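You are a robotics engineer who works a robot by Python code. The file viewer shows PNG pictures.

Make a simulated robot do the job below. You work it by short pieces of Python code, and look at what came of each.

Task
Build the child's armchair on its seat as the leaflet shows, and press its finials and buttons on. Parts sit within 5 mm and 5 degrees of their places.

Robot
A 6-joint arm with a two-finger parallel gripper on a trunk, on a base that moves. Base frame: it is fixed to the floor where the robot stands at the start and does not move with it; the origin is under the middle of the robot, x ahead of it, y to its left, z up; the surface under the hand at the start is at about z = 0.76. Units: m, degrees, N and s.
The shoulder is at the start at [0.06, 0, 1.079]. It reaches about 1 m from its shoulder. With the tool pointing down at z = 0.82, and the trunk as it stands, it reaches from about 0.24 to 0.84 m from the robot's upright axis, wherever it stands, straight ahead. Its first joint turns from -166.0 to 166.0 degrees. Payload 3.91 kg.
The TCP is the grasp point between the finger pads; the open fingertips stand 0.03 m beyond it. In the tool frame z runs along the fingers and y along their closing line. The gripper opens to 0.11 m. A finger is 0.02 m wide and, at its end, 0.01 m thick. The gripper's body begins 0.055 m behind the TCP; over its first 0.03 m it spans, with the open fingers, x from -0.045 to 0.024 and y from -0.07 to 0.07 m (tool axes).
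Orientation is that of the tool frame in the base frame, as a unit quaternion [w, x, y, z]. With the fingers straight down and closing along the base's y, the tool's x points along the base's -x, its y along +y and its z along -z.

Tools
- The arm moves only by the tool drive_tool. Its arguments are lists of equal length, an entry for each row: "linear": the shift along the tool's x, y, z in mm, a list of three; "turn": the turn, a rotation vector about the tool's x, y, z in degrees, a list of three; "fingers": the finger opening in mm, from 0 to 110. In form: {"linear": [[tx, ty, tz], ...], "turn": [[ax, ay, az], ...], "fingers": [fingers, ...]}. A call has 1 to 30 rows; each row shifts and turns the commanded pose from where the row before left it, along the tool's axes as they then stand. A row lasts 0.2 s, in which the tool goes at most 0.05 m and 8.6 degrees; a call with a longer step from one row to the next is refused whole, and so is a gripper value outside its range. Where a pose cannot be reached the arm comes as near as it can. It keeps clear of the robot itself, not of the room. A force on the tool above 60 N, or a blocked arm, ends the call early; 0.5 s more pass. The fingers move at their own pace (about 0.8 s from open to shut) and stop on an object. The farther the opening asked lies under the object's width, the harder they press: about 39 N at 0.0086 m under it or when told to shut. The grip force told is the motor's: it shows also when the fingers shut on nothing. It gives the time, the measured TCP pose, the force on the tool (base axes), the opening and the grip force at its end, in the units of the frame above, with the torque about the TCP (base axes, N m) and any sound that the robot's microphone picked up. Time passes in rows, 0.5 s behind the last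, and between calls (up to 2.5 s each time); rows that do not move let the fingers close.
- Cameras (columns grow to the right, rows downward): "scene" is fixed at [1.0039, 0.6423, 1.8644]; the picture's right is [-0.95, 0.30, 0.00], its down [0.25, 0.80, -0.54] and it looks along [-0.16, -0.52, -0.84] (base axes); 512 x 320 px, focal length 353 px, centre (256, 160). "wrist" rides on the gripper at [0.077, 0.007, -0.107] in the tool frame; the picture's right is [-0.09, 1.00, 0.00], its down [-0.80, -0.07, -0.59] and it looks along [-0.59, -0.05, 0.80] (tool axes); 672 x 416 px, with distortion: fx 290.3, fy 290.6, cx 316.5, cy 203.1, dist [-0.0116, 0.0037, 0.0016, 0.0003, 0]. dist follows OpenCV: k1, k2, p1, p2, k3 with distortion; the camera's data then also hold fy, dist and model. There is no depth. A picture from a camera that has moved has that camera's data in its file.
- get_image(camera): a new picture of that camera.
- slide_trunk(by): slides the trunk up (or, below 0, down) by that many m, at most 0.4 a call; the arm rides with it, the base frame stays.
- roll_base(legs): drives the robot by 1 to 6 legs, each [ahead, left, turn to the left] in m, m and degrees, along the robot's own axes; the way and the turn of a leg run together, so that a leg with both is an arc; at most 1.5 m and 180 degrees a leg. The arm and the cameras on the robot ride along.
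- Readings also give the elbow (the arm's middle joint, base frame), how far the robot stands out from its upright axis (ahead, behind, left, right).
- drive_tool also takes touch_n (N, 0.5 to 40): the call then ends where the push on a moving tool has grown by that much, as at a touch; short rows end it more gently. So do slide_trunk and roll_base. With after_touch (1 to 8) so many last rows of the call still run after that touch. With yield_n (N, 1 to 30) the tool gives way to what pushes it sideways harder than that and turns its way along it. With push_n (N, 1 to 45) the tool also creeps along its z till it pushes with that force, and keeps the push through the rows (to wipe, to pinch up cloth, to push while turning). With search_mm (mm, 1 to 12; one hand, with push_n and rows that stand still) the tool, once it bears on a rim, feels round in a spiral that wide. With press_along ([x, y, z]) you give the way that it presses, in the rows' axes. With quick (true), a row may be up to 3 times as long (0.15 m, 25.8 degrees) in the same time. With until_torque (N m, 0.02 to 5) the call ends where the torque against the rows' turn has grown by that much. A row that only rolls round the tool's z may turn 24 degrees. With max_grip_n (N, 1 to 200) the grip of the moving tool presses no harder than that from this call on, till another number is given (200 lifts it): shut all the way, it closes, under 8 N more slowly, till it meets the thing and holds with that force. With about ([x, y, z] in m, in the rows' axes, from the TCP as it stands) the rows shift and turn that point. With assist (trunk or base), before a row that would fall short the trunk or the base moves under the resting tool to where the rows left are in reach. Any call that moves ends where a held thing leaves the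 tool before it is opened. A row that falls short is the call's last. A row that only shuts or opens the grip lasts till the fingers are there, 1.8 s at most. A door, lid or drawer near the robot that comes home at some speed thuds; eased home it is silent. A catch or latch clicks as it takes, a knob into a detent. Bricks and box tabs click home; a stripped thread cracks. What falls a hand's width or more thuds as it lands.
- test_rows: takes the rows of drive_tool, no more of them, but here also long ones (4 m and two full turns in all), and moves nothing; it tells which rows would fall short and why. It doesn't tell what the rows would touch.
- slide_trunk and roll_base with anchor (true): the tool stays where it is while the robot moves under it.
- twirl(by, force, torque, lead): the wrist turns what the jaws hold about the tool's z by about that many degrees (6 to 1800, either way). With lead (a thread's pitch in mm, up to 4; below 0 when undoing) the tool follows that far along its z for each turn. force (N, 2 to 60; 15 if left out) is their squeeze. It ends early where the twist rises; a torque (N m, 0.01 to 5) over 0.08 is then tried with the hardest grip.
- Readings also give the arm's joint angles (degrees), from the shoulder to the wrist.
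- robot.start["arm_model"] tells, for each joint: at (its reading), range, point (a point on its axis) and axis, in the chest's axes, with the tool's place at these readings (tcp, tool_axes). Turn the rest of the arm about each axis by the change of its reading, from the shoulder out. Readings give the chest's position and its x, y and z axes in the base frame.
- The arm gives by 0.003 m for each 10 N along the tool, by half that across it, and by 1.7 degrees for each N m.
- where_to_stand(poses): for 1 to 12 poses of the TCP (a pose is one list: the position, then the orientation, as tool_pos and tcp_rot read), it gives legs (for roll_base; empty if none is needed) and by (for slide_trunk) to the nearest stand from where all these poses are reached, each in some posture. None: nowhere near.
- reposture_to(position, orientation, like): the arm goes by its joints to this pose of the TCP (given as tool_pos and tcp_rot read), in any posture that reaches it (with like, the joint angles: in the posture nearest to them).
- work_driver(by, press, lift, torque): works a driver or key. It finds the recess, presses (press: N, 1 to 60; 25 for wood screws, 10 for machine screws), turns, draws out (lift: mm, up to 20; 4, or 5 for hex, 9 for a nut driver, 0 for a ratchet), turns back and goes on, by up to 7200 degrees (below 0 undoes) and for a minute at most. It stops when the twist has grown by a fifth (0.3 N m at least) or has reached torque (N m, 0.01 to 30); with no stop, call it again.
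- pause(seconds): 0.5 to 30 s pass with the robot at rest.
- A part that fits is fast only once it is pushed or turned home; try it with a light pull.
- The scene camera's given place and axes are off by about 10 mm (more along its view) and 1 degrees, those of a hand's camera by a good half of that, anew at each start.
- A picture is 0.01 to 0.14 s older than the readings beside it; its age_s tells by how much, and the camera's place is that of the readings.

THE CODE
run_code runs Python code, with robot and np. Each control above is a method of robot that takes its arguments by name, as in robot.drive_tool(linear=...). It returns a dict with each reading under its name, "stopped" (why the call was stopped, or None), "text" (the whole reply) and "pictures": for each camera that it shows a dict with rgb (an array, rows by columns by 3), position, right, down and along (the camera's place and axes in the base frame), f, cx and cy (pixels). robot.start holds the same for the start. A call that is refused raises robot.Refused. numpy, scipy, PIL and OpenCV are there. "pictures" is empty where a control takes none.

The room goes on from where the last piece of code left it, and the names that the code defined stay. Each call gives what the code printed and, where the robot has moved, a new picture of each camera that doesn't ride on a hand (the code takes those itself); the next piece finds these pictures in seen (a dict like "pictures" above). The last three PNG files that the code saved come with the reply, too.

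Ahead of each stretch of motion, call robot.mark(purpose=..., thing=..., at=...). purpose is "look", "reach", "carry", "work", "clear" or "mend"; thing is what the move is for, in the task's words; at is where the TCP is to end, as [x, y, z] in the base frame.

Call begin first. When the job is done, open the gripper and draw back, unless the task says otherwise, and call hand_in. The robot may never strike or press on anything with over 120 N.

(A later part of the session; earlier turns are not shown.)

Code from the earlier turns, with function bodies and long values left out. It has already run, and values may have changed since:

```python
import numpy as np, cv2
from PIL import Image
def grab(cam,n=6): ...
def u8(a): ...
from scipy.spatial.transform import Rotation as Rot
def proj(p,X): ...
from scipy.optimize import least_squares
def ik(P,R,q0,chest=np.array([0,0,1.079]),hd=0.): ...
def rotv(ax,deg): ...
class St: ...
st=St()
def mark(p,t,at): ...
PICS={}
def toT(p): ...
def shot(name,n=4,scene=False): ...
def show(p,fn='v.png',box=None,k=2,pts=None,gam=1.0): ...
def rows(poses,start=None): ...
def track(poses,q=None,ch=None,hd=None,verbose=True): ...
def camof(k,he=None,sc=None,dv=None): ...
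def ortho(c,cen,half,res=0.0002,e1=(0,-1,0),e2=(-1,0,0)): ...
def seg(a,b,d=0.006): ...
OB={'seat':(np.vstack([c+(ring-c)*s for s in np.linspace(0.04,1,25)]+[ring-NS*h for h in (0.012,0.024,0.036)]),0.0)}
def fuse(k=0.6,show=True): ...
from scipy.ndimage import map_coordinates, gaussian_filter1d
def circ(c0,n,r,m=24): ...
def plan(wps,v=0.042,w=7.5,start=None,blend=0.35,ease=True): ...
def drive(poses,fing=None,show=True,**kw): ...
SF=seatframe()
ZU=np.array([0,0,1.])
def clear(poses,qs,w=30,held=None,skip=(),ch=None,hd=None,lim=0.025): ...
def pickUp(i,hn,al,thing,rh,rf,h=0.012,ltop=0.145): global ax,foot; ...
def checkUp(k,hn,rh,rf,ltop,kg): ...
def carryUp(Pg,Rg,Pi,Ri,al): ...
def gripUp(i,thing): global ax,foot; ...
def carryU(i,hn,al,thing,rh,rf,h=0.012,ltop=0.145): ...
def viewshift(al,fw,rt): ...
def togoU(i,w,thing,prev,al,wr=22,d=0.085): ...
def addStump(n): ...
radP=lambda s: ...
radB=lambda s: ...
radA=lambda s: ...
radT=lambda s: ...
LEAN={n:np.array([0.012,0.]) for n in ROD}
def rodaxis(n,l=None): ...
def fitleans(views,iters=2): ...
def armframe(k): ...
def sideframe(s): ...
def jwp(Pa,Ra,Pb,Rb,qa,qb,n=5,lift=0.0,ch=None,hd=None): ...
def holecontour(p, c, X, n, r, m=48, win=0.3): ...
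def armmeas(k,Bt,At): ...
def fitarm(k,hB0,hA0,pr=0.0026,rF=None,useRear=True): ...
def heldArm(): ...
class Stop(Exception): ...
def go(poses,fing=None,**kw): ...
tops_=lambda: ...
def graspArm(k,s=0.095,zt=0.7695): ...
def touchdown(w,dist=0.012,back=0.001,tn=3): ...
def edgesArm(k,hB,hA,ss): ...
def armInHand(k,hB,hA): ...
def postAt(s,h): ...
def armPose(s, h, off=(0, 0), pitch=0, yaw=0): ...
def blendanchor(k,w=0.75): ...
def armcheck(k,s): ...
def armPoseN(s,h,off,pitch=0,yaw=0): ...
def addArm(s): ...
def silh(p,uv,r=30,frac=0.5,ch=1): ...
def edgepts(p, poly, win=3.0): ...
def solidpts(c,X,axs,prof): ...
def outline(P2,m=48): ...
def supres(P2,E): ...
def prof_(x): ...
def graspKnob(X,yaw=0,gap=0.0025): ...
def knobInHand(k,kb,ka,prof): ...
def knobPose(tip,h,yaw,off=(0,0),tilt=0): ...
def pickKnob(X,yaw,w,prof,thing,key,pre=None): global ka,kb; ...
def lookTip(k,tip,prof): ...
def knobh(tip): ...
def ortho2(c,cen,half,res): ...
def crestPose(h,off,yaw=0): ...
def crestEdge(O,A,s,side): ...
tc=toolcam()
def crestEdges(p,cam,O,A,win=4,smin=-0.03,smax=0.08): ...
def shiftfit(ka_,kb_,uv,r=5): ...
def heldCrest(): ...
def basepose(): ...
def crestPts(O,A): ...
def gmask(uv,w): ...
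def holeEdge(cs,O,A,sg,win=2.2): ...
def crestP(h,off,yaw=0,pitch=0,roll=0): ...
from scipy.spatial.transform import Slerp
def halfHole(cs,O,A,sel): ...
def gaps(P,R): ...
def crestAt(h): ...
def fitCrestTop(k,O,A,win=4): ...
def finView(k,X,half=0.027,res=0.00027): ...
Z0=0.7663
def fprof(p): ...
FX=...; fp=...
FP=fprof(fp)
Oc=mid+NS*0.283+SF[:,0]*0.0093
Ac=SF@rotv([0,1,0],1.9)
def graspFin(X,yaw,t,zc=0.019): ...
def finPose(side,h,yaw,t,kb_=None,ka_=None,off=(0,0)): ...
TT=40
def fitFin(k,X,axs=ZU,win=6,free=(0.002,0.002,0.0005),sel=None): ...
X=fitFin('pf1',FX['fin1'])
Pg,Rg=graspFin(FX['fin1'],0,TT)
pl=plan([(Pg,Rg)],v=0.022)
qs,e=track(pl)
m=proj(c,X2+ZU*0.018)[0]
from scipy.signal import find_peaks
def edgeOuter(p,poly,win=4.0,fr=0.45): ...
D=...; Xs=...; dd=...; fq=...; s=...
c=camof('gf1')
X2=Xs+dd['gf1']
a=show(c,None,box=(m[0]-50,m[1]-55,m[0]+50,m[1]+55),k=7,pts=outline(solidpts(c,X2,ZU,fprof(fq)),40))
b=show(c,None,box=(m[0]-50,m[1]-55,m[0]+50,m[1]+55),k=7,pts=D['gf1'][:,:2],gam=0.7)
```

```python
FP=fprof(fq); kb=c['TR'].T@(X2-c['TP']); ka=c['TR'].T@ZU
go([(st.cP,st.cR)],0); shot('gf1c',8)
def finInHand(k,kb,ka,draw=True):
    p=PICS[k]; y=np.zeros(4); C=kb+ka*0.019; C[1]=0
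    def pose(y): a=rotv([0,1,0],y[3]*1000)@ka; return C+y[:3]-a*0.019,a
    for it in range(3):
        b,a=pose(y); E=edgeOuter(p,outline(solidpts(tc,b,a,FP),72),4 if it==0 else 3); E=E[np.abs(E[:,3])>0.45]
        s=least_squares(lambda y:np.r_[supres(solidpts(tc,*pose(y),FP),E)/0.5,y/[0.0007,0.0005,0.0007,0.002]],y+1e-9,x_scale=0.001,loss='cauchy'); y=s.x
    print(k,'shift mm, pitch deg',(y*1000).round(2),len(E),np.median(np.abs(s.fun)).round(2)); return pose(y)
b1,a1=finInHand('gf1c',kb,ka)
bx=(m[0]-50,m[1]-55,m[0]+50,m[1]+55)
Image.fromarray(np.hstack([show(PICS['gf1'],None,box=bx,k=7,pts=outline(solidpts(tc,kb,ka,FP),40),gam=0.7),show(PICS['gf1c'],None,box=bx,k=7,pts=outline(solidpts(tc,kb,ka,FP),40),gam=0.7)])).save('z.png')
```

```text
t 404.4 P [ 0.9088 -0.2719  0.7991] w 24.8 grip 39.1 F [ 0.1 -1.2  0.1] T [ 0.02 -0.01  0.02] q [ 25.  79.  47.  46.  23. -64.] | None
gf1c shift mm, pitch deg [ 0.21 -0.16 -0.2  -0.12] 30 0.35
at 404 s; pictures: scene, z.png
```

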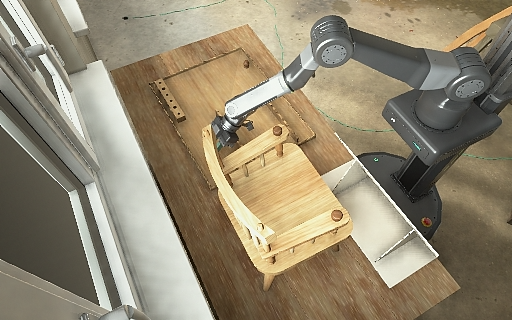

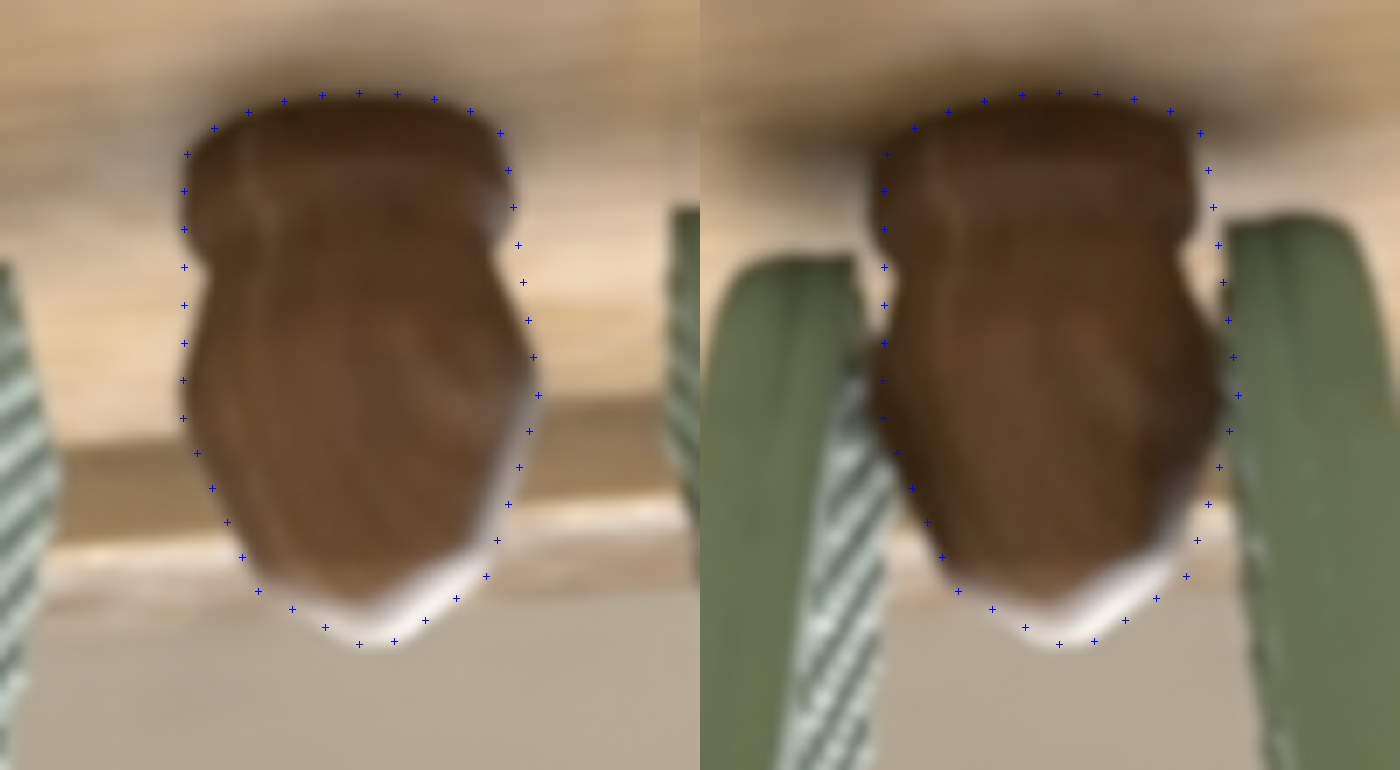

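```python
kb,ka=b1,a1; OB.pop('fin1')
cs=camof('f0_s'); tips={n:(rodaxis(n)[0]+rodaxis(n)[1]*0.301) for n in ['pL','pR']}
ims=[]
for n in tips:
    uv=proj(cs,tips[n])[0]; a_=rodaxis(n)[1]; x0,y0=int(uv[0])-14,int(uv[1])-12
    ims.append(show(cs,None,box=(x0,y0,x0+30,y0+30),k=24,pts=proj(cs,np.vstack([circ(tips[n],a_,0.004,10),circ(tips[n]-a_*0.018,a_,0.0063,12),crestPts(Oc,Ac)[:60]]))))
Image.fromarray(np.hstack(ims)).save('s.png')
HF=[(kb+ka*0.008,kb+ka*0.024,0.0126)]
Ph,Rh=finPose('pL',0.315,12,TT,kb,ka)
sl=Slerp([0,1],Rot.from_matrix([st.cR,Rh]))
pl=plan([(st.cP+np.array([-0.004,0,0.04]),st.cR),(np.array([0.85,-0.245,1.04]),sl(0.1).as_matrix()),(np.array([0.85,-0.12,1.25]),sl(0.4).as_matrix()),(np.array([0.93,0.17,1.305]),sl(0.9).as_matrix()),(Ph,Rh)])
qs,e=track(pl); b=clear(pl,qs,25,held=HF,lim=0.05,skip=('table',))
lin,tu=rows(pl); print(robot.test_rows(linear=lin,turn=tu,fingers=[0.]*len(pl))['text'][:600])
```

```text
rows 25 ikerr 0.0 maxstep [4. 5. 7. 3. 3. 5.] min [-19.  33.  21.  -2.  23. -64.] max [25. 79. 67. 46. 73.  6.] end [-19.  54.  21.  -2.  73.   6.]
  near: {'held0-pL': (9, 24), 'fing-pL': (21, 24), 'fing-crest': (36, 24), 'held0-crest': (26, 24)}
every row is in reach
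at 404 s; pictures: scene, s.png
```

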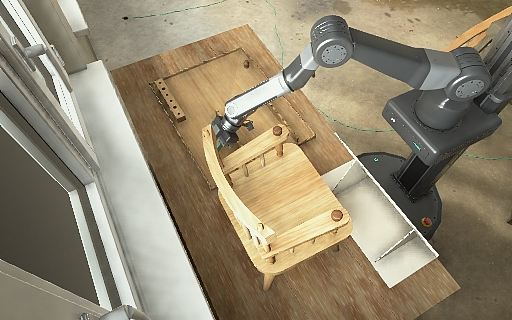

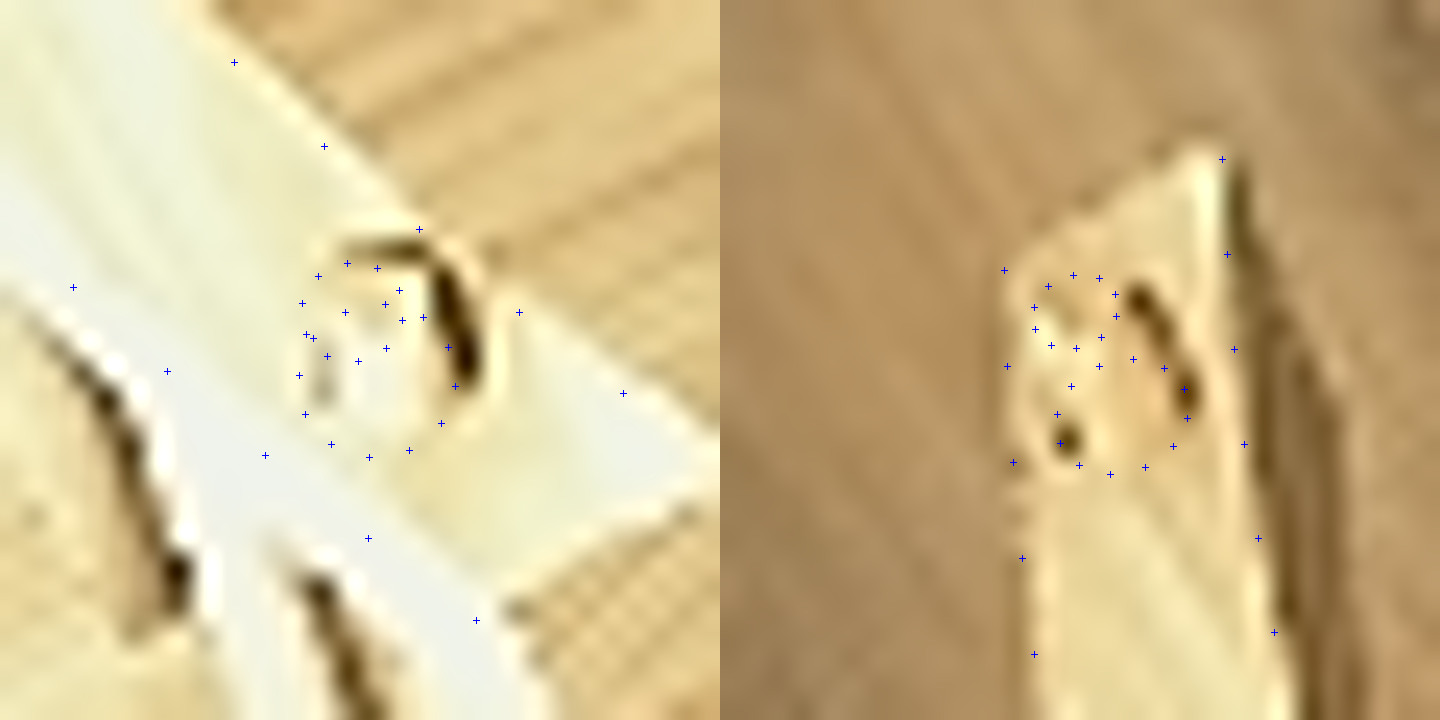

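```python
LEAN['pL']=np.array([0.028,0.002]); LEAN['pR']=np.array([0.0295,-0.002])
tips={n:(rodaxis(n)[0]+rodaxis(n)[1]*0.301) for n in ['pL','pR']}
Ph,Rh=finPose('pL',0.315,12,TT,kb,ka); sl=Slerp([0,1],Rot.from_matrix([st.cR,Rh]))
pl=plan([(st.cP+np.array([-0.004,0,0.04]),st.cR),(np.array([0.85,-0.245,1.04]),sl(0.1).as_matrix()),(np.array([0.85,-0.12,1.25]),sl(0.4).as_matrix()),(np.array([0.93,0.17,1.305]),sl(0.9).as_matrix()),(Ph,Rh)])
qs,e=track(pl); assert e<0.5
mark('carry','finial',finPose('pL',0.283,12,TT,kb,ka)[0]); go(pl,0); shot('fL',10); PICS['fL_s']=toT(grab('scene',16))
c=camof('fL'); cs=camof('fL_s'); print((c['TP']-st.cP)*1000,np.degrees(Rot.from_matrix(c['TR']@st.cR.T).as_rotvec()))
b2,a2=finInHand('fL',kb,ka)
def tipPts(n,t=None):
    a_=rodaxis(n)[1]; t=tips[n] if t is None else t
    return np.vstack([circ(t,a_,0.004,12),circ(t-a_*0.018,a_,0.006,12)])
a=show(c,None,box=(255,75,385,235),k=6,pts=np.vstack([outline(solidpts(tc,b2,a2,FP),32),proj(c,tipPts('pL'))]),gam=0.8)
Xf=c['TP']+c['TR']@b2; uv=proj(cs,Xf)[0]; x0,y0=int(uv[0])-18,int(uv[1])-26
b=show(cs,None,box=(x0,y0,x0+36,y0+48),k=20,pts=np.vstack([outline(solidpts(cs,Xf,c['TR']@a2,FP),24)]))
Image.fromarray(np.hstack([a,b])).save('z.png'); show(c,'v.png',k=2)
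print('finial base vs tip',(SF.T@(Xf-tips['pL'])*1000).round(2))
```

```text
rows 25 ikerr 0.0 maxstep [4. 5. 7. 3. 3. 5.] min [-19.  32.  22.  -2.  23. -64.] max [25. 79. 67. 46. 72.  6.] end [-19.  53.  22.  -2.  72.   6.]
t 410.5 P [0.9836 0.2237 1.2864] w 23.9 grip 38.7 F [ 0.2 -0.2  0.2] T [0.04 0.02 0.02] q [-19.  53.  22.  -2.  72.   7.] | None
[-0.1014  0.9269 -0.0241] [ 0.0185 -0.1154 -0.0946]
fL shift mm, pitch deg [ 0.56 -0.21  1.65 -0.03] 30 0.42
finial base vs tip [ 0.96  1.04 12.34]
at 411 s; pictures: scene, z.png, v.png
```

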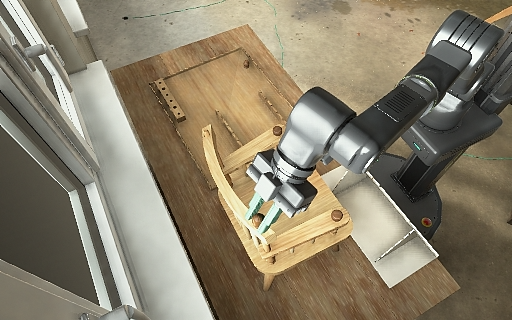

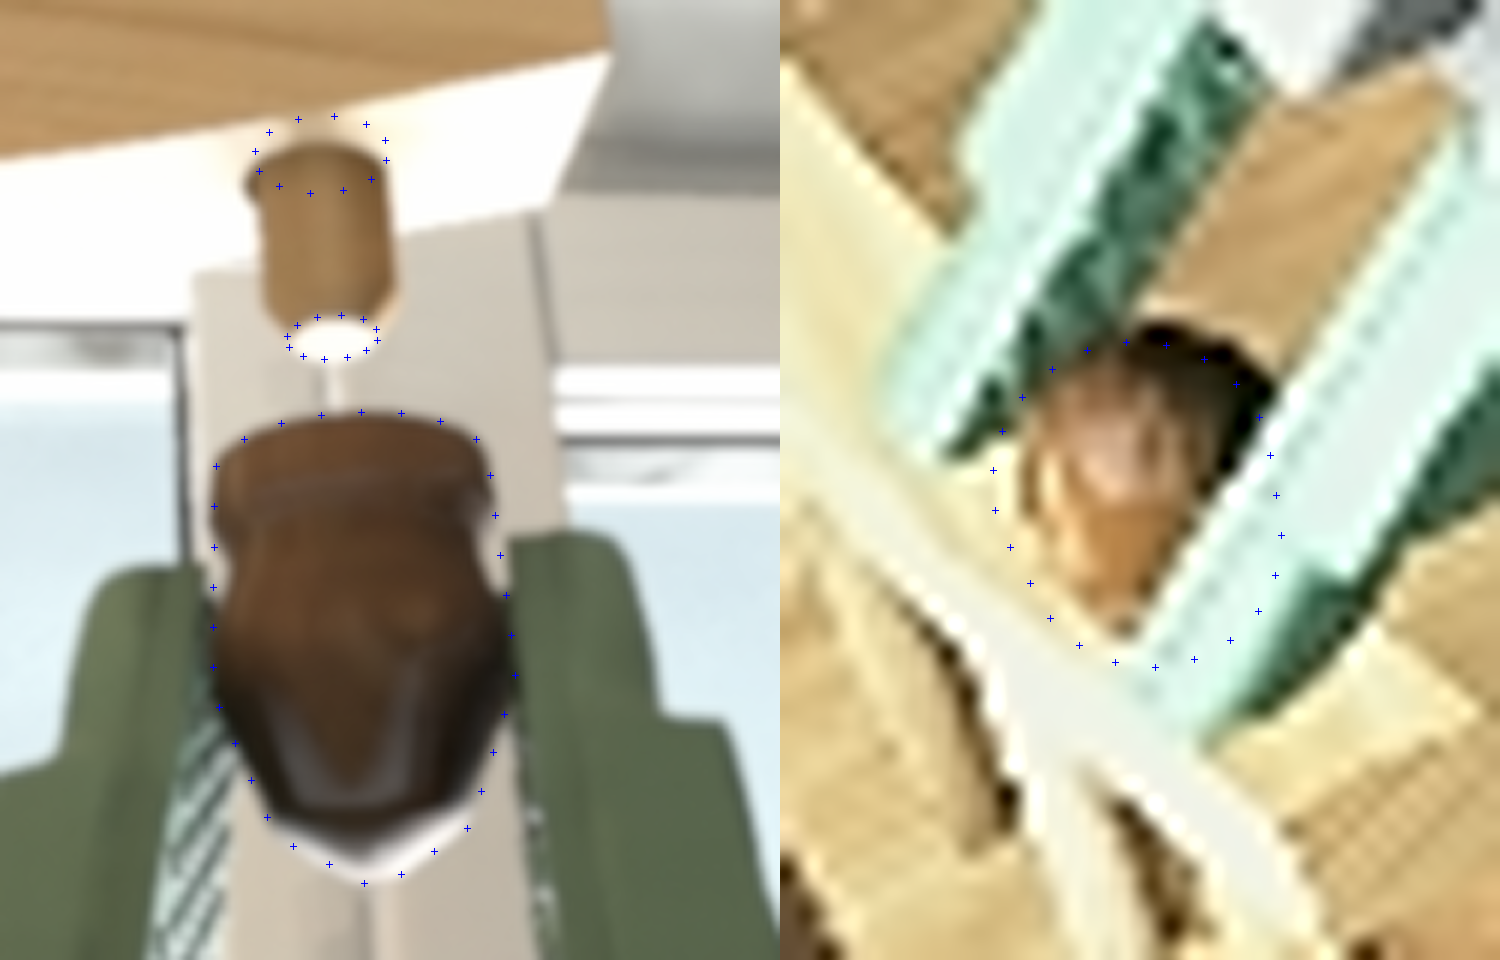

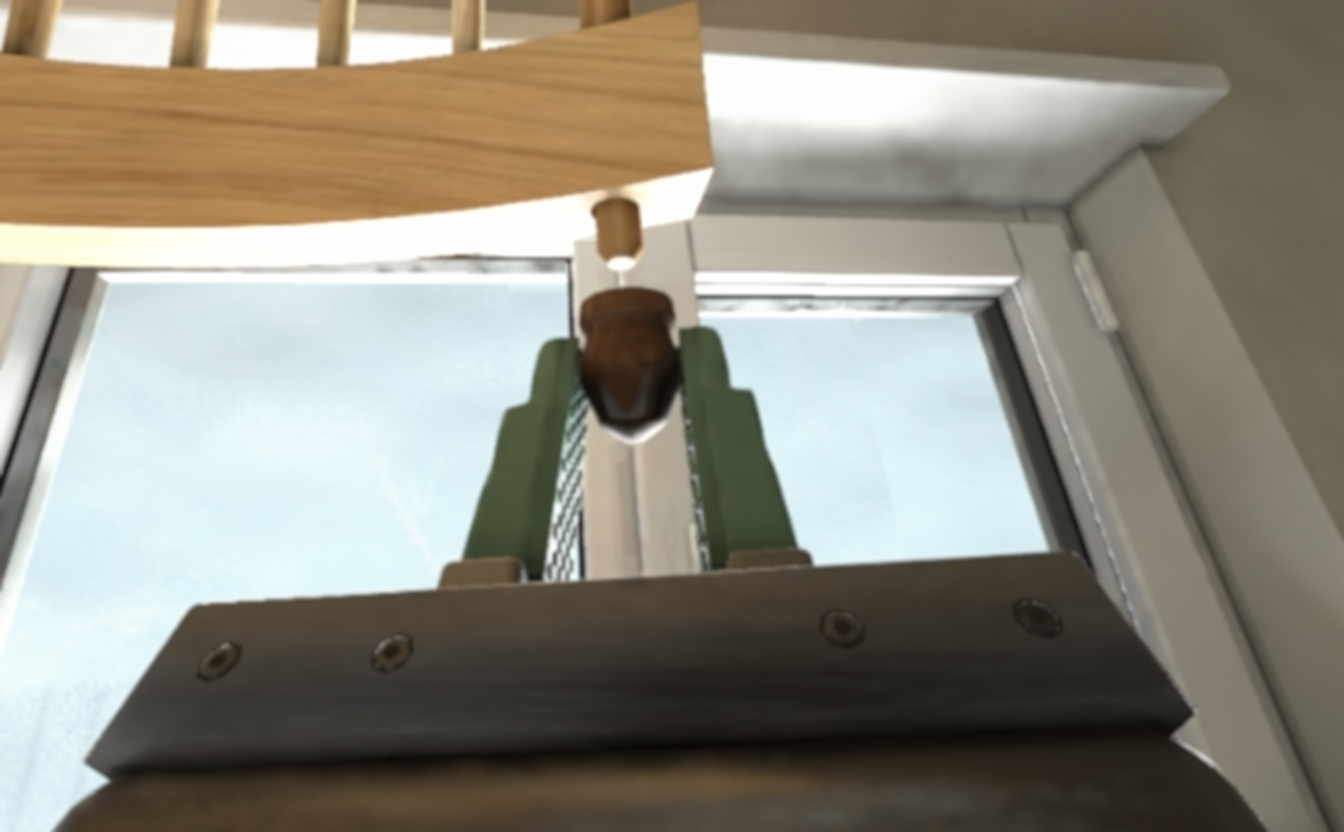

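```python
kb,ka=b2,a2; aP=rodaxis('pL')[1]
lat=SF@np.array([-0.0005,-0.0008,0]); Pb=st.cP+lat; Rb=st.cR.copy()
ds=[0.003,0.0065,0.0095,0.0115,0.013,0.0145,0.016,0.0175]
r=drive([(Pb-aP*d,Rb) for d in ds],0,touch_n=3)
shot('fL1',8); c=camof('fL1'); b3_,a3_=finInHand('fL1',kb,ka); print('finial base vs tip',(SF.T@(c['TP']+c['TR']@b3_-tips['pL'])*1000).round(2))
a=show(c,None,box=(255,75,385,235),k=6,pts=np.vstack([outline(solidpts(tc,kb,ka,FP),32),proj(c,tipPts('pL')[12:])]),gam=0.8); Image.fromarray(a).save('z.png')
```

```text
t 412.5 P [0.9801 0.2212 1.2687] w 23.9 grip 38.8 F [ 0.5 -1.  -0.3] T [-0.03  0.02 -0.01] q [-19.  52.  27.  -2.  68.   7.] | None
fL1 shift mm, pitch deg [ 0.36 -0.06 -0.18 -0.62] 25 0.76
finial base vs tip [-0.65 -0.91 -5.78]
at 413 s; pictures: scene, z.png
```

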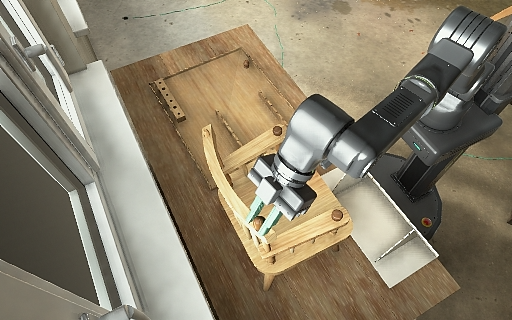

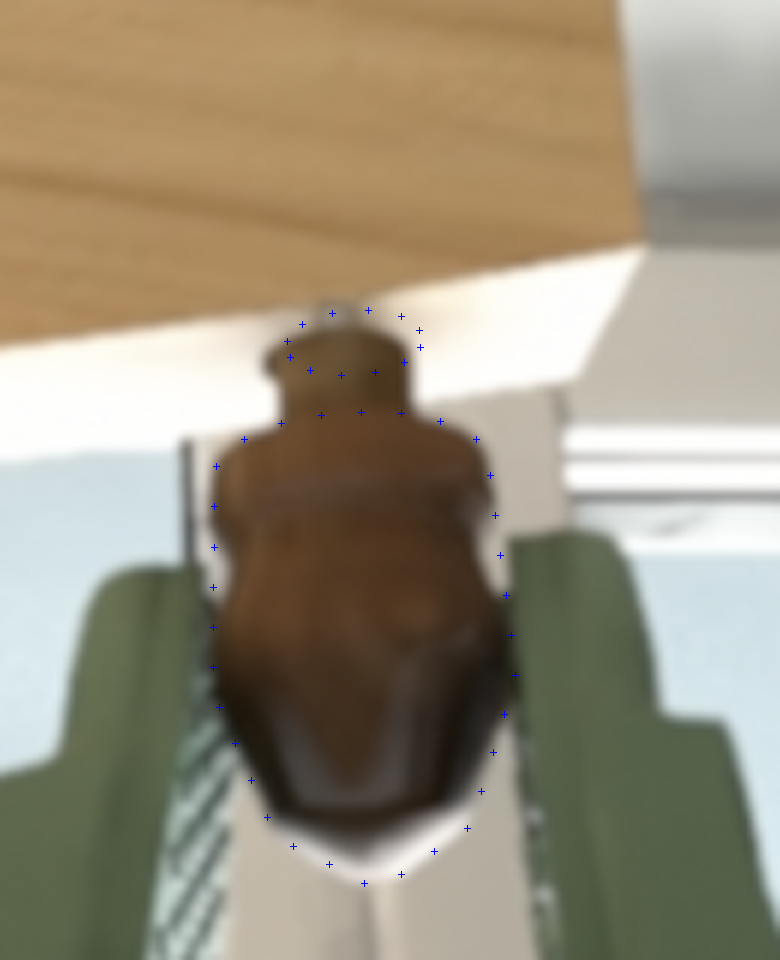

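```python
Pb=st.cP.copy(); Rb=st.cR.copy()
ds=np.arange(1,11)*0.0016
mark('work','finial',Pb-aP*0.011); r=drive([(Pb-aP*d,Rb) for d in ds],0,touch_n=15)
shot('fL2',8); c=camof('fL2'); b3_,a3_=finInHand('fL2',kb,ka); print('finial base vs tip',(SF.T@(c['TP']+c['TR']@b3_-tips['pL'])*1000).round(2))
a=show(c,None,box=(255,75,385,235),k=6,pts=np.vstack([outline(solidpts(tc,kb,ka,FP),32)]),gam=0.8); Image.fromarray(a).save('z.png')
```

```text
t 414.9 P [0.9789 0.2224 1.2581] w 23.9 grip 38.5 F [1.1 0.9 7.2] T [-0.03 -0.04  0.01] q [-19.  52.  30.  -2.  66.   7.] | None
    ['heard: snap']
fL2 shift mm, pitch deg [ 0.12 -0.21 -0.15  0.23] 30 0.43
finial base vs tip [ -1.28  -0.33 -16.05]
at 415 s; pictures: scene, z.png
```

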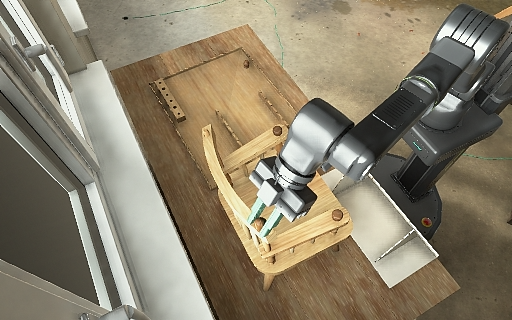

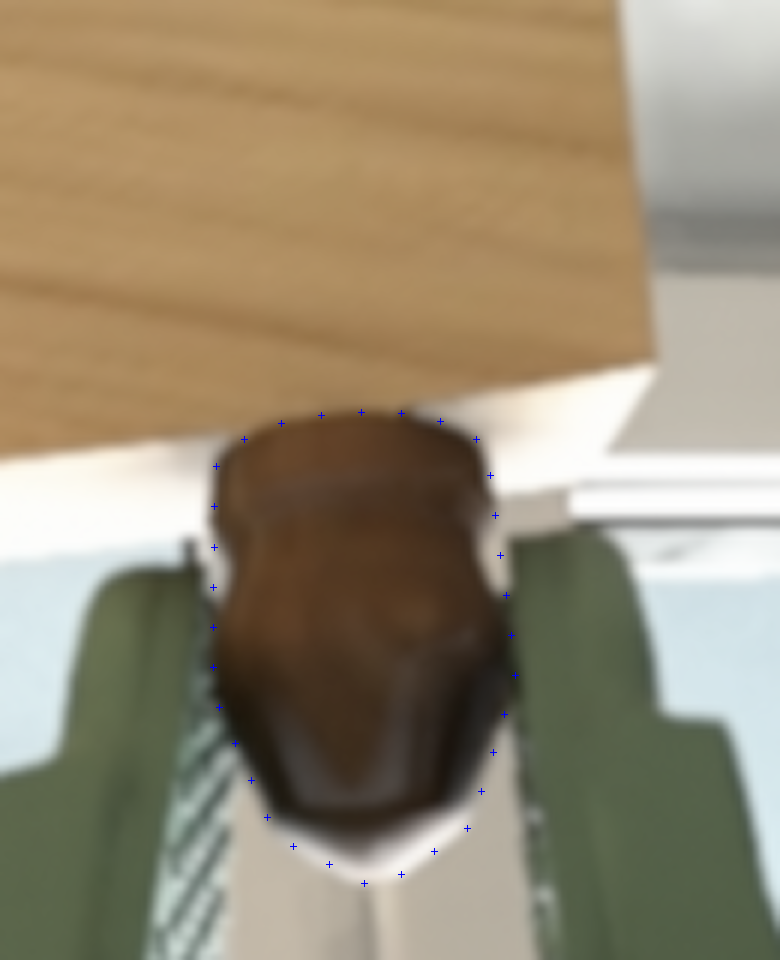

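```python
print((SF.T@(c['TP']-st.cP)*1000).round(1))
XL=c['TP']+c['TR']@b3_; OB['finL']=(seg(XL+aP*0.012,XL+aP*0.024,0.004),0.0126)
Pr=st.cP+aP*((c['TP']-st.cP)@aP); Rr=st.cR.copy()
Pg,Rg=graspFin(FX['fin2'],-30,TT); Pp=Pg-Rg[:,2]*0.05
sl=Slerp([0,1],Rot.from_matrix([Rr,Rg]))
pl=plan([(Pr-Rr[:,2]*0.05,Rr),(np.array([0.85,0.08,1.29]),sl(0.15).as_matrix()),(np.array([0.72,-0.26,1.17]),sl(0.55).as_matrix()),(np.array([0.56,-0.545,0.92]),sl(0.95).as_matrix()),(Pp,Rg)],start=(Pr,Rr))
qs,e=track(pl); b=clear(pl,qs,46,lim=0.05)
lin,tu=rows(pl); print(robot.test_rows(linear=lin[:30],turn=tu[:30],fingers=[46.]*min(len(pl),30))['text'][:600])
pl2=plan([(Pg,Rg)],start=(Pp,Rg),v=0.02); qs2,e=track(pl2,qs[-1]); b=clear(pl2,qs2,46,lim=0.04)
```

```text
[-0.9  0.5  5. ]
rows 30 ikerr 0.0 maxstep [4. 6. 9. 4. 4. 6.] min [-19.  24.  30.  -2.  28. -76.] max [63. 73. 82. 51. 69.  7.] end [ 63.  73.  55.  51.  28. -76.]
  near: {'fing-pL': (20, 0), 'fing-crest': (20, 0), 'fing-finL': (10, 0), 'fing-fin2': (30, 29), 'fing-rim': (30, 29), 'fing-table': (44, 29)}
every row is in reach
rows 7 ikerr 0.0 maxstep [1. 2. 2. 1. 0. 1.] min [ 62.  73.  47.  49.  27. -76.] max [ 63.  79.  55.  51.  28. -71.] end [ 62.  79.  47.  49.  27. -71.]
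  near: {'fing-table': (5, 6), 'fing-fin2': (10, 4), 'fing-rim': (0, 3), 'cam-table': (39, 6)}
at 415 s; pictures: scene
```

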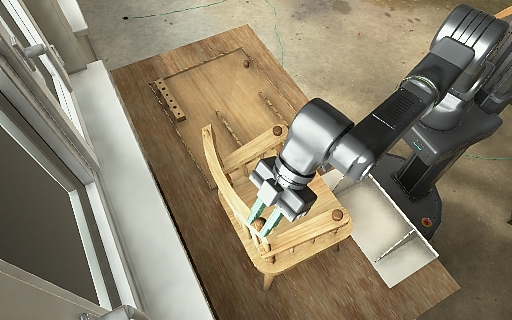

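```python
Rm=OB['rim'][0]; near=Rm[np.linalg.norm(Rm[:,:2]-FX['fin2'][:2],axis=1)<0.1]; print(near[::3],OB['rim'][1])
cc=camof('pb1'); im=u8(ortho(cc,np.r_[FX['fin2'][:2],Z0+0.008],0.1,0.00025)).copy()
for j in range(-10,11,2): im[min(400+j*40,799),::(3 if j==0 else 10)]=(0,0,255); im[::(3 if j==0 else 10),min(400+j*40,799)]=(0,0,255)
Image.fromarray(im).save('v.png'); print(cc['position'])
for yw in (-10,-20,-30,-40,-75,-85,-95):
  for w_ in (38,):
    Pg,Rg=graspFin(FX['fin2'],yw,TT); Pp=Pg-Rg[:,2]*0.05
    q0=[63,73,55,51,28,-76] if yw>-57 else [50,73,60,-50,28,76]
    q,e=ik(Pp,Rg,q0,st.ch,st.hd); pl2=plan([(Pg,Rg)],start=(Pp,Rg),v=0.02); qs2,e=track(pl2,q,verbose=False); print(yw,w_,qs2[-1].round(0),round(e,1),end=''); b=clear(pl2,qs2,w_,lim=0.02)
```

```text
[[ 0.5745 -0.7081  0.778 ]
 [ 0.5737 -0.6903  0.778 ]
 [ 0.5729 -0.6725  0.778 ]
 [ 0.5721 -0.6547  0.778 ]
 [ 0.5714 -0.6369  0.778 ]
 [ 0.5706 -0.6191  0.778 ]
 [ 0.5698 -0.6012  0.778 ]
 [ 0.569  -0.5834  0.778 ]
 [ 0.5682 -0.5656  0.778 ]
 [ 0.5674 -0.5478  0.778 ]
 [ 0.5667 -0.53    0.778 ]] 0.003
[ 0.5554 -0.6382  0.9615]
-10 38 [ 65.  83.  37.  48.  46. -86.] 0.0  near: {'fing-fin2': (6, 4), 'fing-rim': (8, 3), 'fing-table': (5, 6)}
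-20 38 [ 63.  81.  42.  49.  37. -80.] 0.0  near: {'fing-fin2': (6, 4), 'fing-rim': (4, 4), 'fing-table': (5, 5)}
-30 38 [ 62.  79.  47.  49.  27. -71.] 0.0  near: {'fing-fin2': (6, 4), 'fing-rim': (2, 3), 'fing-table': (5, 6)}
-40 38 [ 59.  78.  50.  44.  19. -59.] 0.0  near: {'fing-fin2': (6, 4), 'fing-rim': (-1, 5), 'fing-table': (5, 5)}
-75 38 [  58.   79.   65. -109.   11.  122.] 0.0  near: {'fing-fin2': (6, 4), 'fing-rim': (-3, 3), 'fing-table': (5, 5)}
-85 38 [ 53.  80.  63. -89.  19. 113.] 0.0  near: {'fing-fin2': (6, 3), 'fing-rim': (-3, 4), 'fing-table': (5, 6)}
-95 38 [ 50.  82.  59. -75.  27. 109.] 0.0  near: {'fing-fin2': (6, 3), 'fing-rim': (-3, 4), 'fing-table': (5, 6)}
at 415 s; pictures: v.png
```

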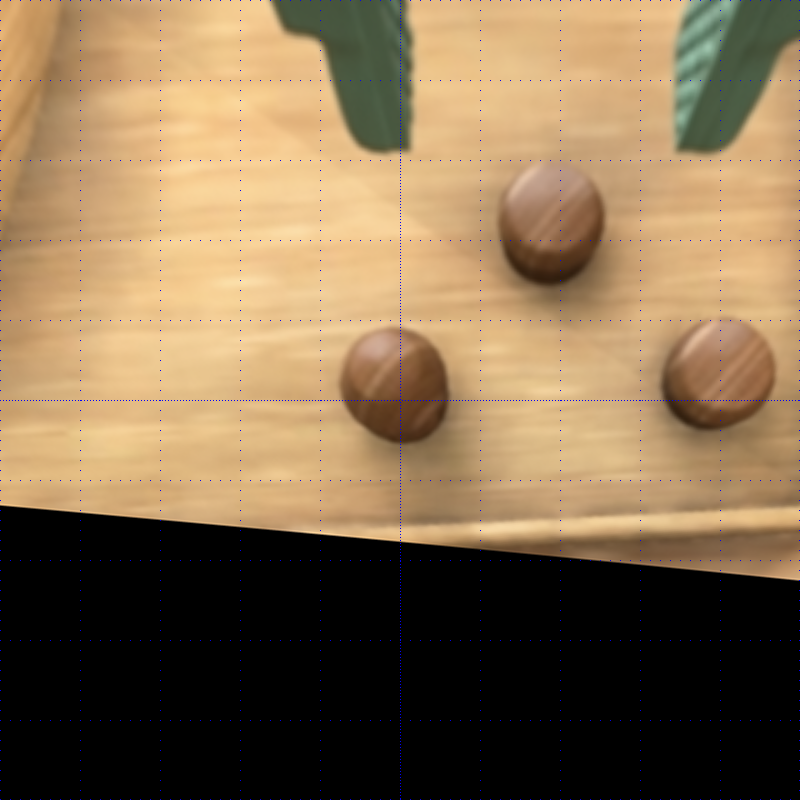

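```python
YW2=-12
Pg,Rg=graspFin(FX['fin2'],YW2,TT); Pp=Pg-Rg[:,2]*0.05
sl=Slerp([0,1],Rot.from_matrix([Rr,Rg]))
pl=plan([(Pr-Rr[:,2]*0.05,Rr),(np.array([0.85,0.08,1.29]),sl(0.15).as_matrix()),(np.array([0.72,-0.26,1.17]),sl(0.55).as_matrix()),(np.array([0.555,-0.56,0.92]),sl(0.95).as_matrix()),(Pp,Rg)],start=(Pr,Rr),v=0.044)
qs,e=track(pl); b=clear(pl,qs,40,lim=0.05); assert e<0.5 and len(pl)<=30 and min(x for x,_ in b.values())>0.005
lin,tu=rows(pl,start=(Pr,Rr)); assert 'every row' in robot.test_rows(linear=lin,turn=tu,fingers=[40.]*len(pl))['text']
mark('clear','finial',Pr-Rr[:,2]*0.05); go([(Pr,Rr)],40); shot('rfL',6); assert st.w>38
mark('reach','finial',Pg); go(pl,40); fuse(); shot('pf2',8); PICS['pf2_s']=toT(grab('scene',16)); c=camof('pf2')
def fitFin(k,X,free=(0.0015,0.0015,0.0005)):
    c=camof(k); X0=X.copy()
    for it in range(3):
        E=edgeOuter(c,outline(solidpts(c,X,ZU,FP),72),5 if it==0 else 3)
        s=least_squares(lambda y:np.r_[supres(solidpts(c,X0+y,ZU,FP),E)/0.5,y/np.array(free)],X-X0,x_scale=0.001,loss='cauchy'); X=X0+s.x
    print(k,'shift mm',((X-X0)*1000).round(2),len(E),np.median(np.abs(s.fun)).round(2)); return X
X=fitFin('pf2',FX['fin2']); m=proj(c,X+ZU*0.018)[0]
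a=show(c,None,box=(m[0]-50,m[1]-50,m[0]+50,m[1]+50),k=8.32,pts=outline(solidpts(c,X,ZU,FP),32))
Image.fromarray(np.hstack([np.vstack([show(c,None,k=1),show(PICS['rfL'],None,k=1)]),cv2.resize(a,(832,832))])).save('v.png')
show(PICS['pf2_s'],'s.png',box=(180,100,320,280),k=6)
```

```text
rows 29 ikerr 0.0 maxstep [ 5.  6. 10.  3.  4.  6.] min [-19.  25.  30.  -2.  41. -87.] max [67. 76. 79. 49. 69.  7.] end [ 67.  76.  45.  49.  45. -87.]
  near: {'fing-pL': (18, 0), 'fing-crest': (20, 0), 'fing-finL': (7, 0), 'fing-fin2': (29, 28), 'fing-rim': (29, 28), 'fing-table': (44, 28)}
t 415.7 P [0.979  0.2223 1.2582] w 39.8 grip 0.1 F [ 0.3 -0.5 -0.1] T [ 0.01 -0.01  0.03] q [-19.  52.  28.  -2.  67.   7.] | None
t 422.5 P [ 0.5533 -0.6036  0.8389] w 39.8 grip 0.0 F [ 0.1 -0.4  0.6] T [ 0.04 -0.02  0.01] q [ 66.  76.  46.  49.  45. -87.] | None
    fused-cmd mm [-0.1  1.3  0.7] deg [ 0.16  0.03 -0.04]
pf2 shift mm [ 6.21 -0.6  -2.33] 72 0.62
at 422 s; pictures: scene, v.png, s.png
```

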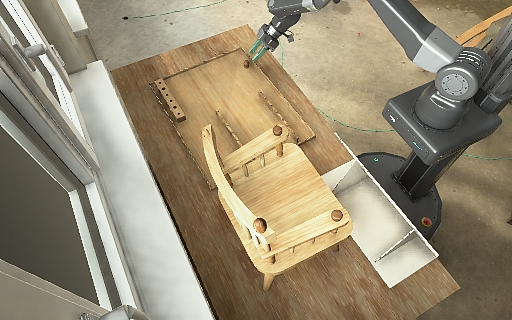

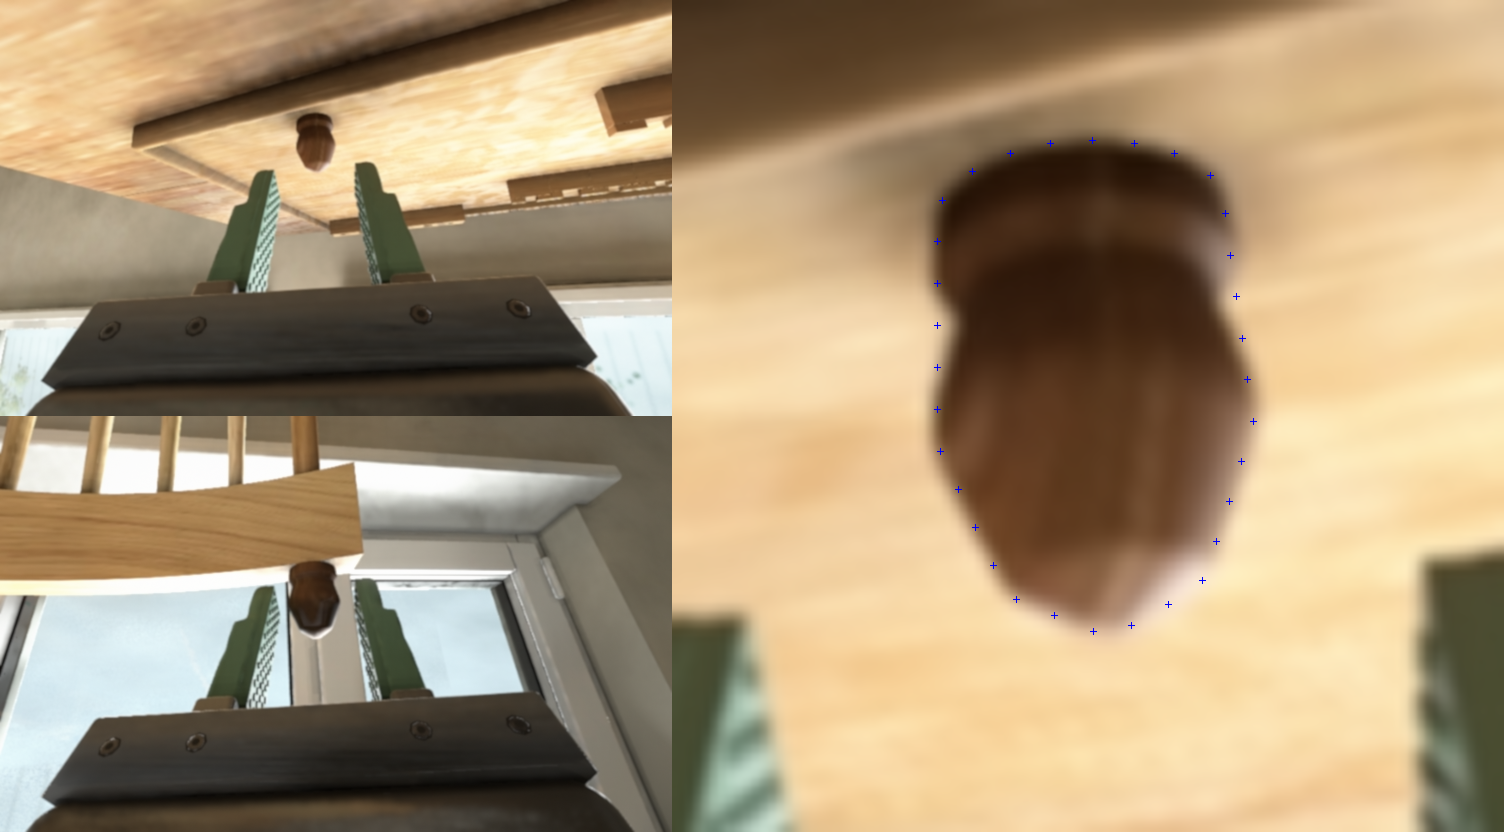

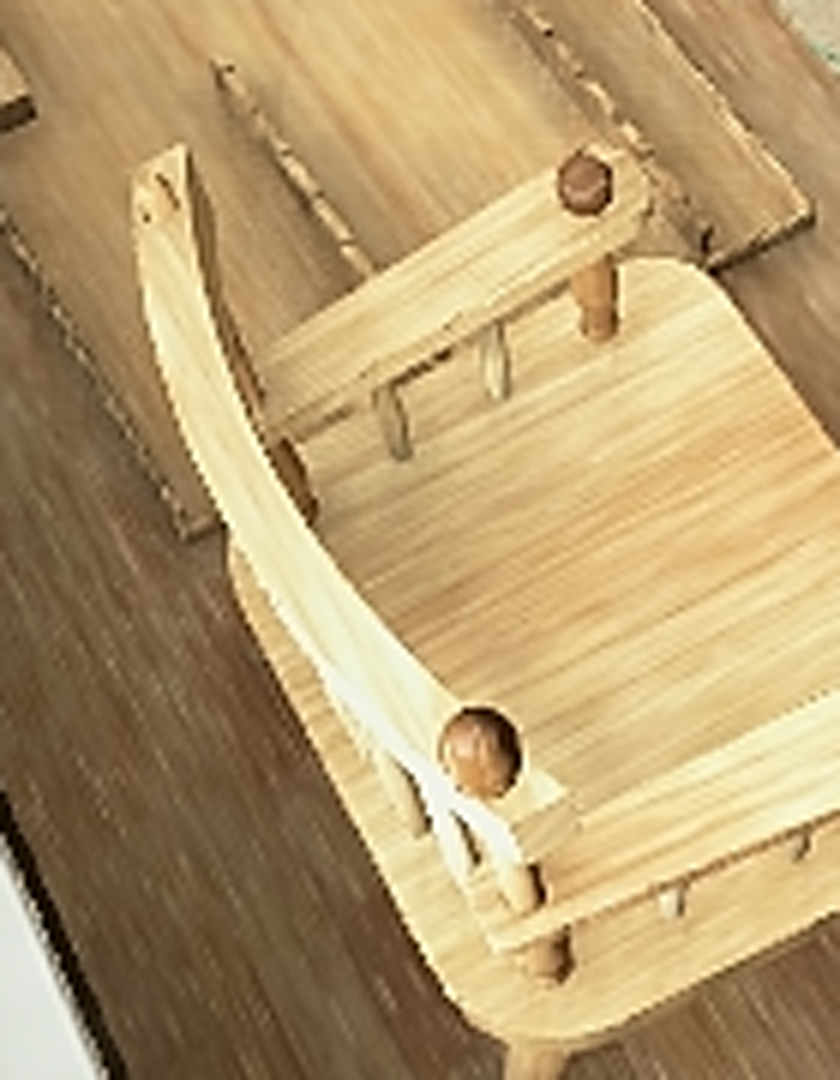

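```python
def fitFin(k,X,free=(0.002,0.002,0.0004)):
    c=camof(k); X0=X.copy(); sh=0
    for it in range(3):
        E=edgeOuter(c,outline(solidpts(c,X,ZU,FP),72),5 if it==0 else 3)
        s=least_squares(lambda y:np.r_[(supres(solidpts(c,X0+y[:3],ZU,FP),E)-y[3]*1000)/0.5,y[:3]/np.array(free)*3,y[3]/0.002],np.r_[X-X0,sh],x_scale=0.001,loss='soft_l1'); X=X0+s.x[:3]; sh=s.x[3]
    print(k,'shift mm',((X-X0)*1000).round(2),'shrink px',round(sh*1000,2),len(E),np.median(np.abs(s.fun)).round(2)); return X
X=fitFin('pf2',np.array([0.5985,-0.6138,Z0])); assert np.linalg.norm(X-[0.5985,-0.6138,Z0])<0.004
FX['fin2']=np.r_[X[:2],Z0]; OB['fin2']=(seg(FX['fin2']+ZU*0.012,FX['fin2']+ZU*0.024,0.004),0.0125); blendanchor('pf2',0.6)
Pg,Rg=graspFin(FX['fin2'],YW2,TT,zc=0.018)
pl=plan([(Pg,Rg)],v=0.022); qs,e=track(pl); b=clear(pl,qs,40); assert e<0.5 and min(x for x,_ in b.values())>0.003
go(pl,40); shot('gf2',8); c=camof('gf2'); print((c['TP']-st.cP)*1000)
X2=fitFin('gf2',FX['fin2'],(0.001,0.001,0.0007)); print('in tool',(c['TR'].T@(X2+ZU*0.019-c['TP'])*1000).round(2))
m=proj(c,X2+ZU*0.018)[0]
show(c,'z.png',box=(m[0]-90,m[1]-60,m[0]+90,m[1]+60),k=7,pts=outline(solidpts(c,X2,ZU,FP),32))
```

```text
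pf2 shift mm [-0.05  0.32 -0.06] shrink px 0.71 72 0.74
rows 6 ikerr 0.0 maxstep [1. 2. 2. 0. 0. 1.] min [ 64.  76.  39.  48.  43. -87.] max [ 66.  82.  46.  49.  45. -85.] end [ 64.  82.  39.  48.  43. -85.]
  near: {'fing-fin2': (7, 2), 'fing-rim': (8, 2), 'fing-table': (5, 5)}
t 424.0 P [ 0.5862 -0.6113  0.7992] w 39.8 grip 0.1 F [-0.2 -1.3 -0.3] T [ 0.03 -0.02  0.  ] q [ 64.  82.  39.  48.  44. -84.] | None
[-0.0178  0.561   0.4544]
gf2 shift mm [ 0.16 -0.12 -0.01] shrink px 0.55 72 1.45
in tool [ 0.02 -0.64 18.56]
at 424 s; pictures: scene, z.png
```

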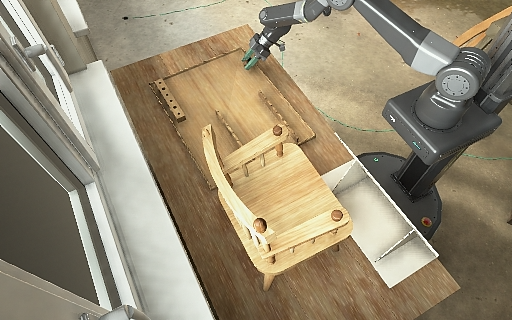

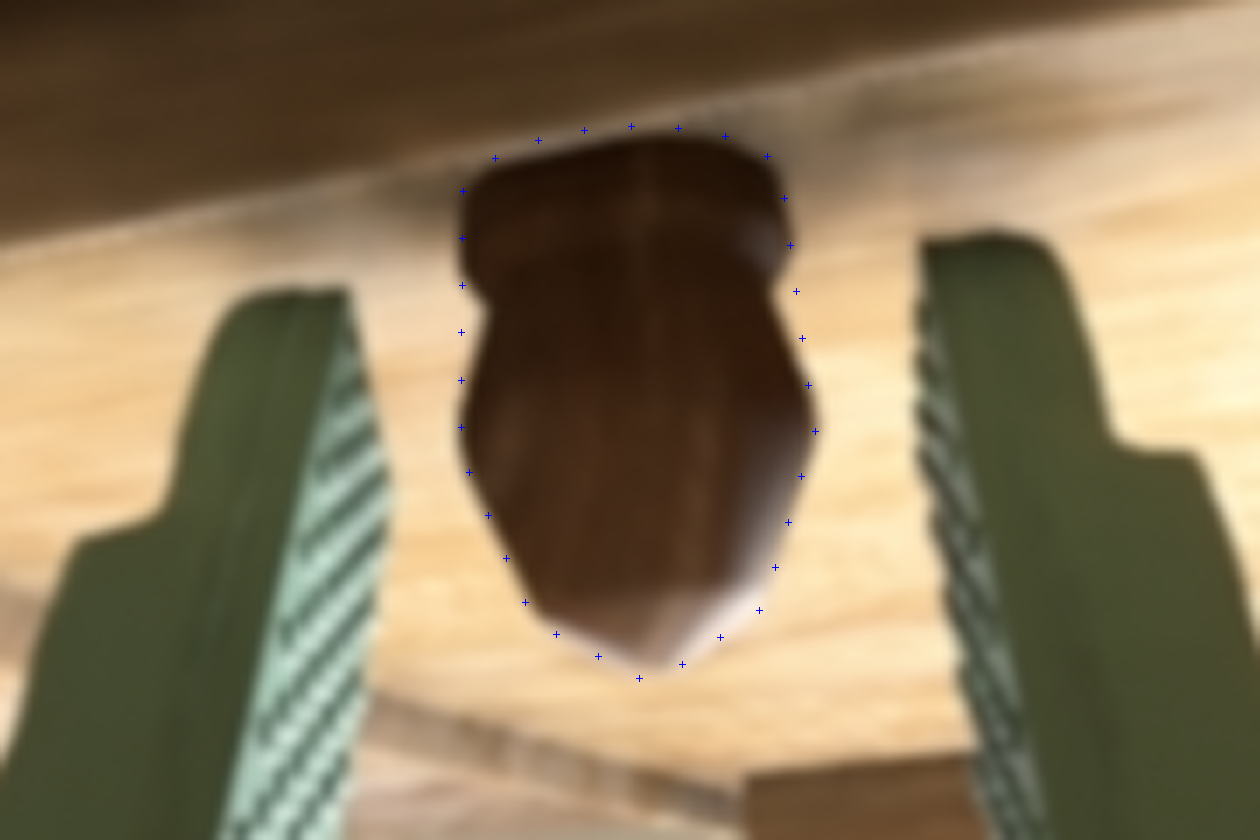

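```python
kb=c['TR'].T@(X2-c['TP']); ka=c['TR'].T@ZU
go([(st.cP,st.cR)],0); shot('gf2c',8); assert 22.5<st.w<26
b1,a1=finInHand('gf2c',kb,ka); print(((b1-kb)*1000).round(2)); assert np.linalg.norm(b1-kb)<0.0035
kb=kb+0.3*(b1-kb); kb[1]=b1[1]; OB.pop('fin2'); HF=[(kb+ka*0.008,kb+ka*0.024,0.0126)]
Ph,Rh=finPose('pR',0.315,-5,TT,kb,ka); sl=Slerp([0,1],Rot.from_matrix([st.cR,Rh]))
pl=plan([(st.cP+np.array([0,0,0.045]),st.cR),(np.array([0.68,-0.45,1.06]),sl(0.2).as_matrix()),(np.array([0.82,-0.19,1.25]),sl(0.6).as_matrix()),(np.array([0.935,-0.045,1.302]),sl(0.95).as_matrix()),(Ph,Rh)])
qs,e=track(pl); b=clear(pl,qs,25,held=HF,lim=0.04,skip=('table',)); assert e<0.5 and len(pl)<=30 and min(x for x,_ in b.values())>0.005
lin,tu=rows(pl); assert 'every row' in robot.test_rows(linear=lin,turn=tu,fingers=[0.]*len(pl))['text']
mark('carry','finial',finPose('pR',0.285,-5,TT,kb,ka)[0]); go(pl,0); shot('fR',10); PICS['fR_s']=toT(grab('scene',16))
c=camof('fR'); cs=camof('fR_s'); print((c['TP']-st.cP)*1000,np.degrees(Rot.from_matrix(c['TR']@st.cR.T).as_rotvec()))
b2,a2=finInHand('fR',kb,ka)
a=show(c,None,box=(255,75,385,235),k=6,pts=np.vstack([outline(solidpts(tc,b2,a2,FP),32),proj(c,tipPts('pR'))]),gam=0.8)
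Xf=c['TP']+c['TR']@b2; uv=proj(cs,Xf)[0]; x0,y0=int(uv[0])-18,int(uv[1])-26
b=show(cs,None,box=(x0,y0,x0+36,y0+48),k=20,pts=np.vstack([outline(solidpts(cs,Xf,c['TR']@a2,FP),24),proj(cs,tipPts('pR')[12:])]))
Image.fromarray(np.hstack([a,b])).save('z.png'); show(c,'v.png',k=2)
print('finial base vs tip',(SF.T@(Xf-tips['pR'])*1000).round(2))
```

```text
t 424.8 P [ 0.586  -0.6115  0.7992] w 23.8 grip 39.1 F [0.1 0.4 0. ] T [ 0.05 -0.02  0.  ] q [ 64.  82.  39.  48.  43. -84.] | None
gf2c shift mm, pitch deg [-2.55 -0.58  3.91  2.31] 30 0.73
[-1.97  0.06  3.41]
Traceback (most recent call last):
  File "code142", line 4, in <module>
    b1,a1=finInHand('gf2c',kb,ka); print(((b1-kb)*1000).round(2)); assert np.linalg.norm(b1-kb)<0.0035
                                                                          ^^^^^^^^^^^^^^^^^^^^^^^^^^^^
AssertionError
at 425 s; pictures: scene
```

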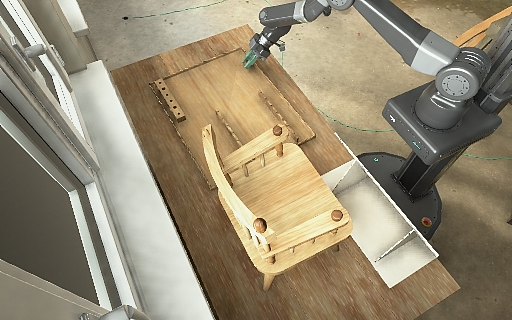

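```python
bx=(m[0]-50,m[1]-55,m[0]+50,m[1]+55)
Image.fromarray(np.hstack([show(PICS['gf2'],None,box=bx,k=7,pts=outline(solidpts(tc,kb,ka,FP),40),gam=0.7),show(PICS['gf2c'],None,box=bx,k=7,pts=outline(solidpts(tc,kb,ka,FP),40),gam=0.7)])).save('z.png')
```

```text
at 425 s; pictures: z.png
```

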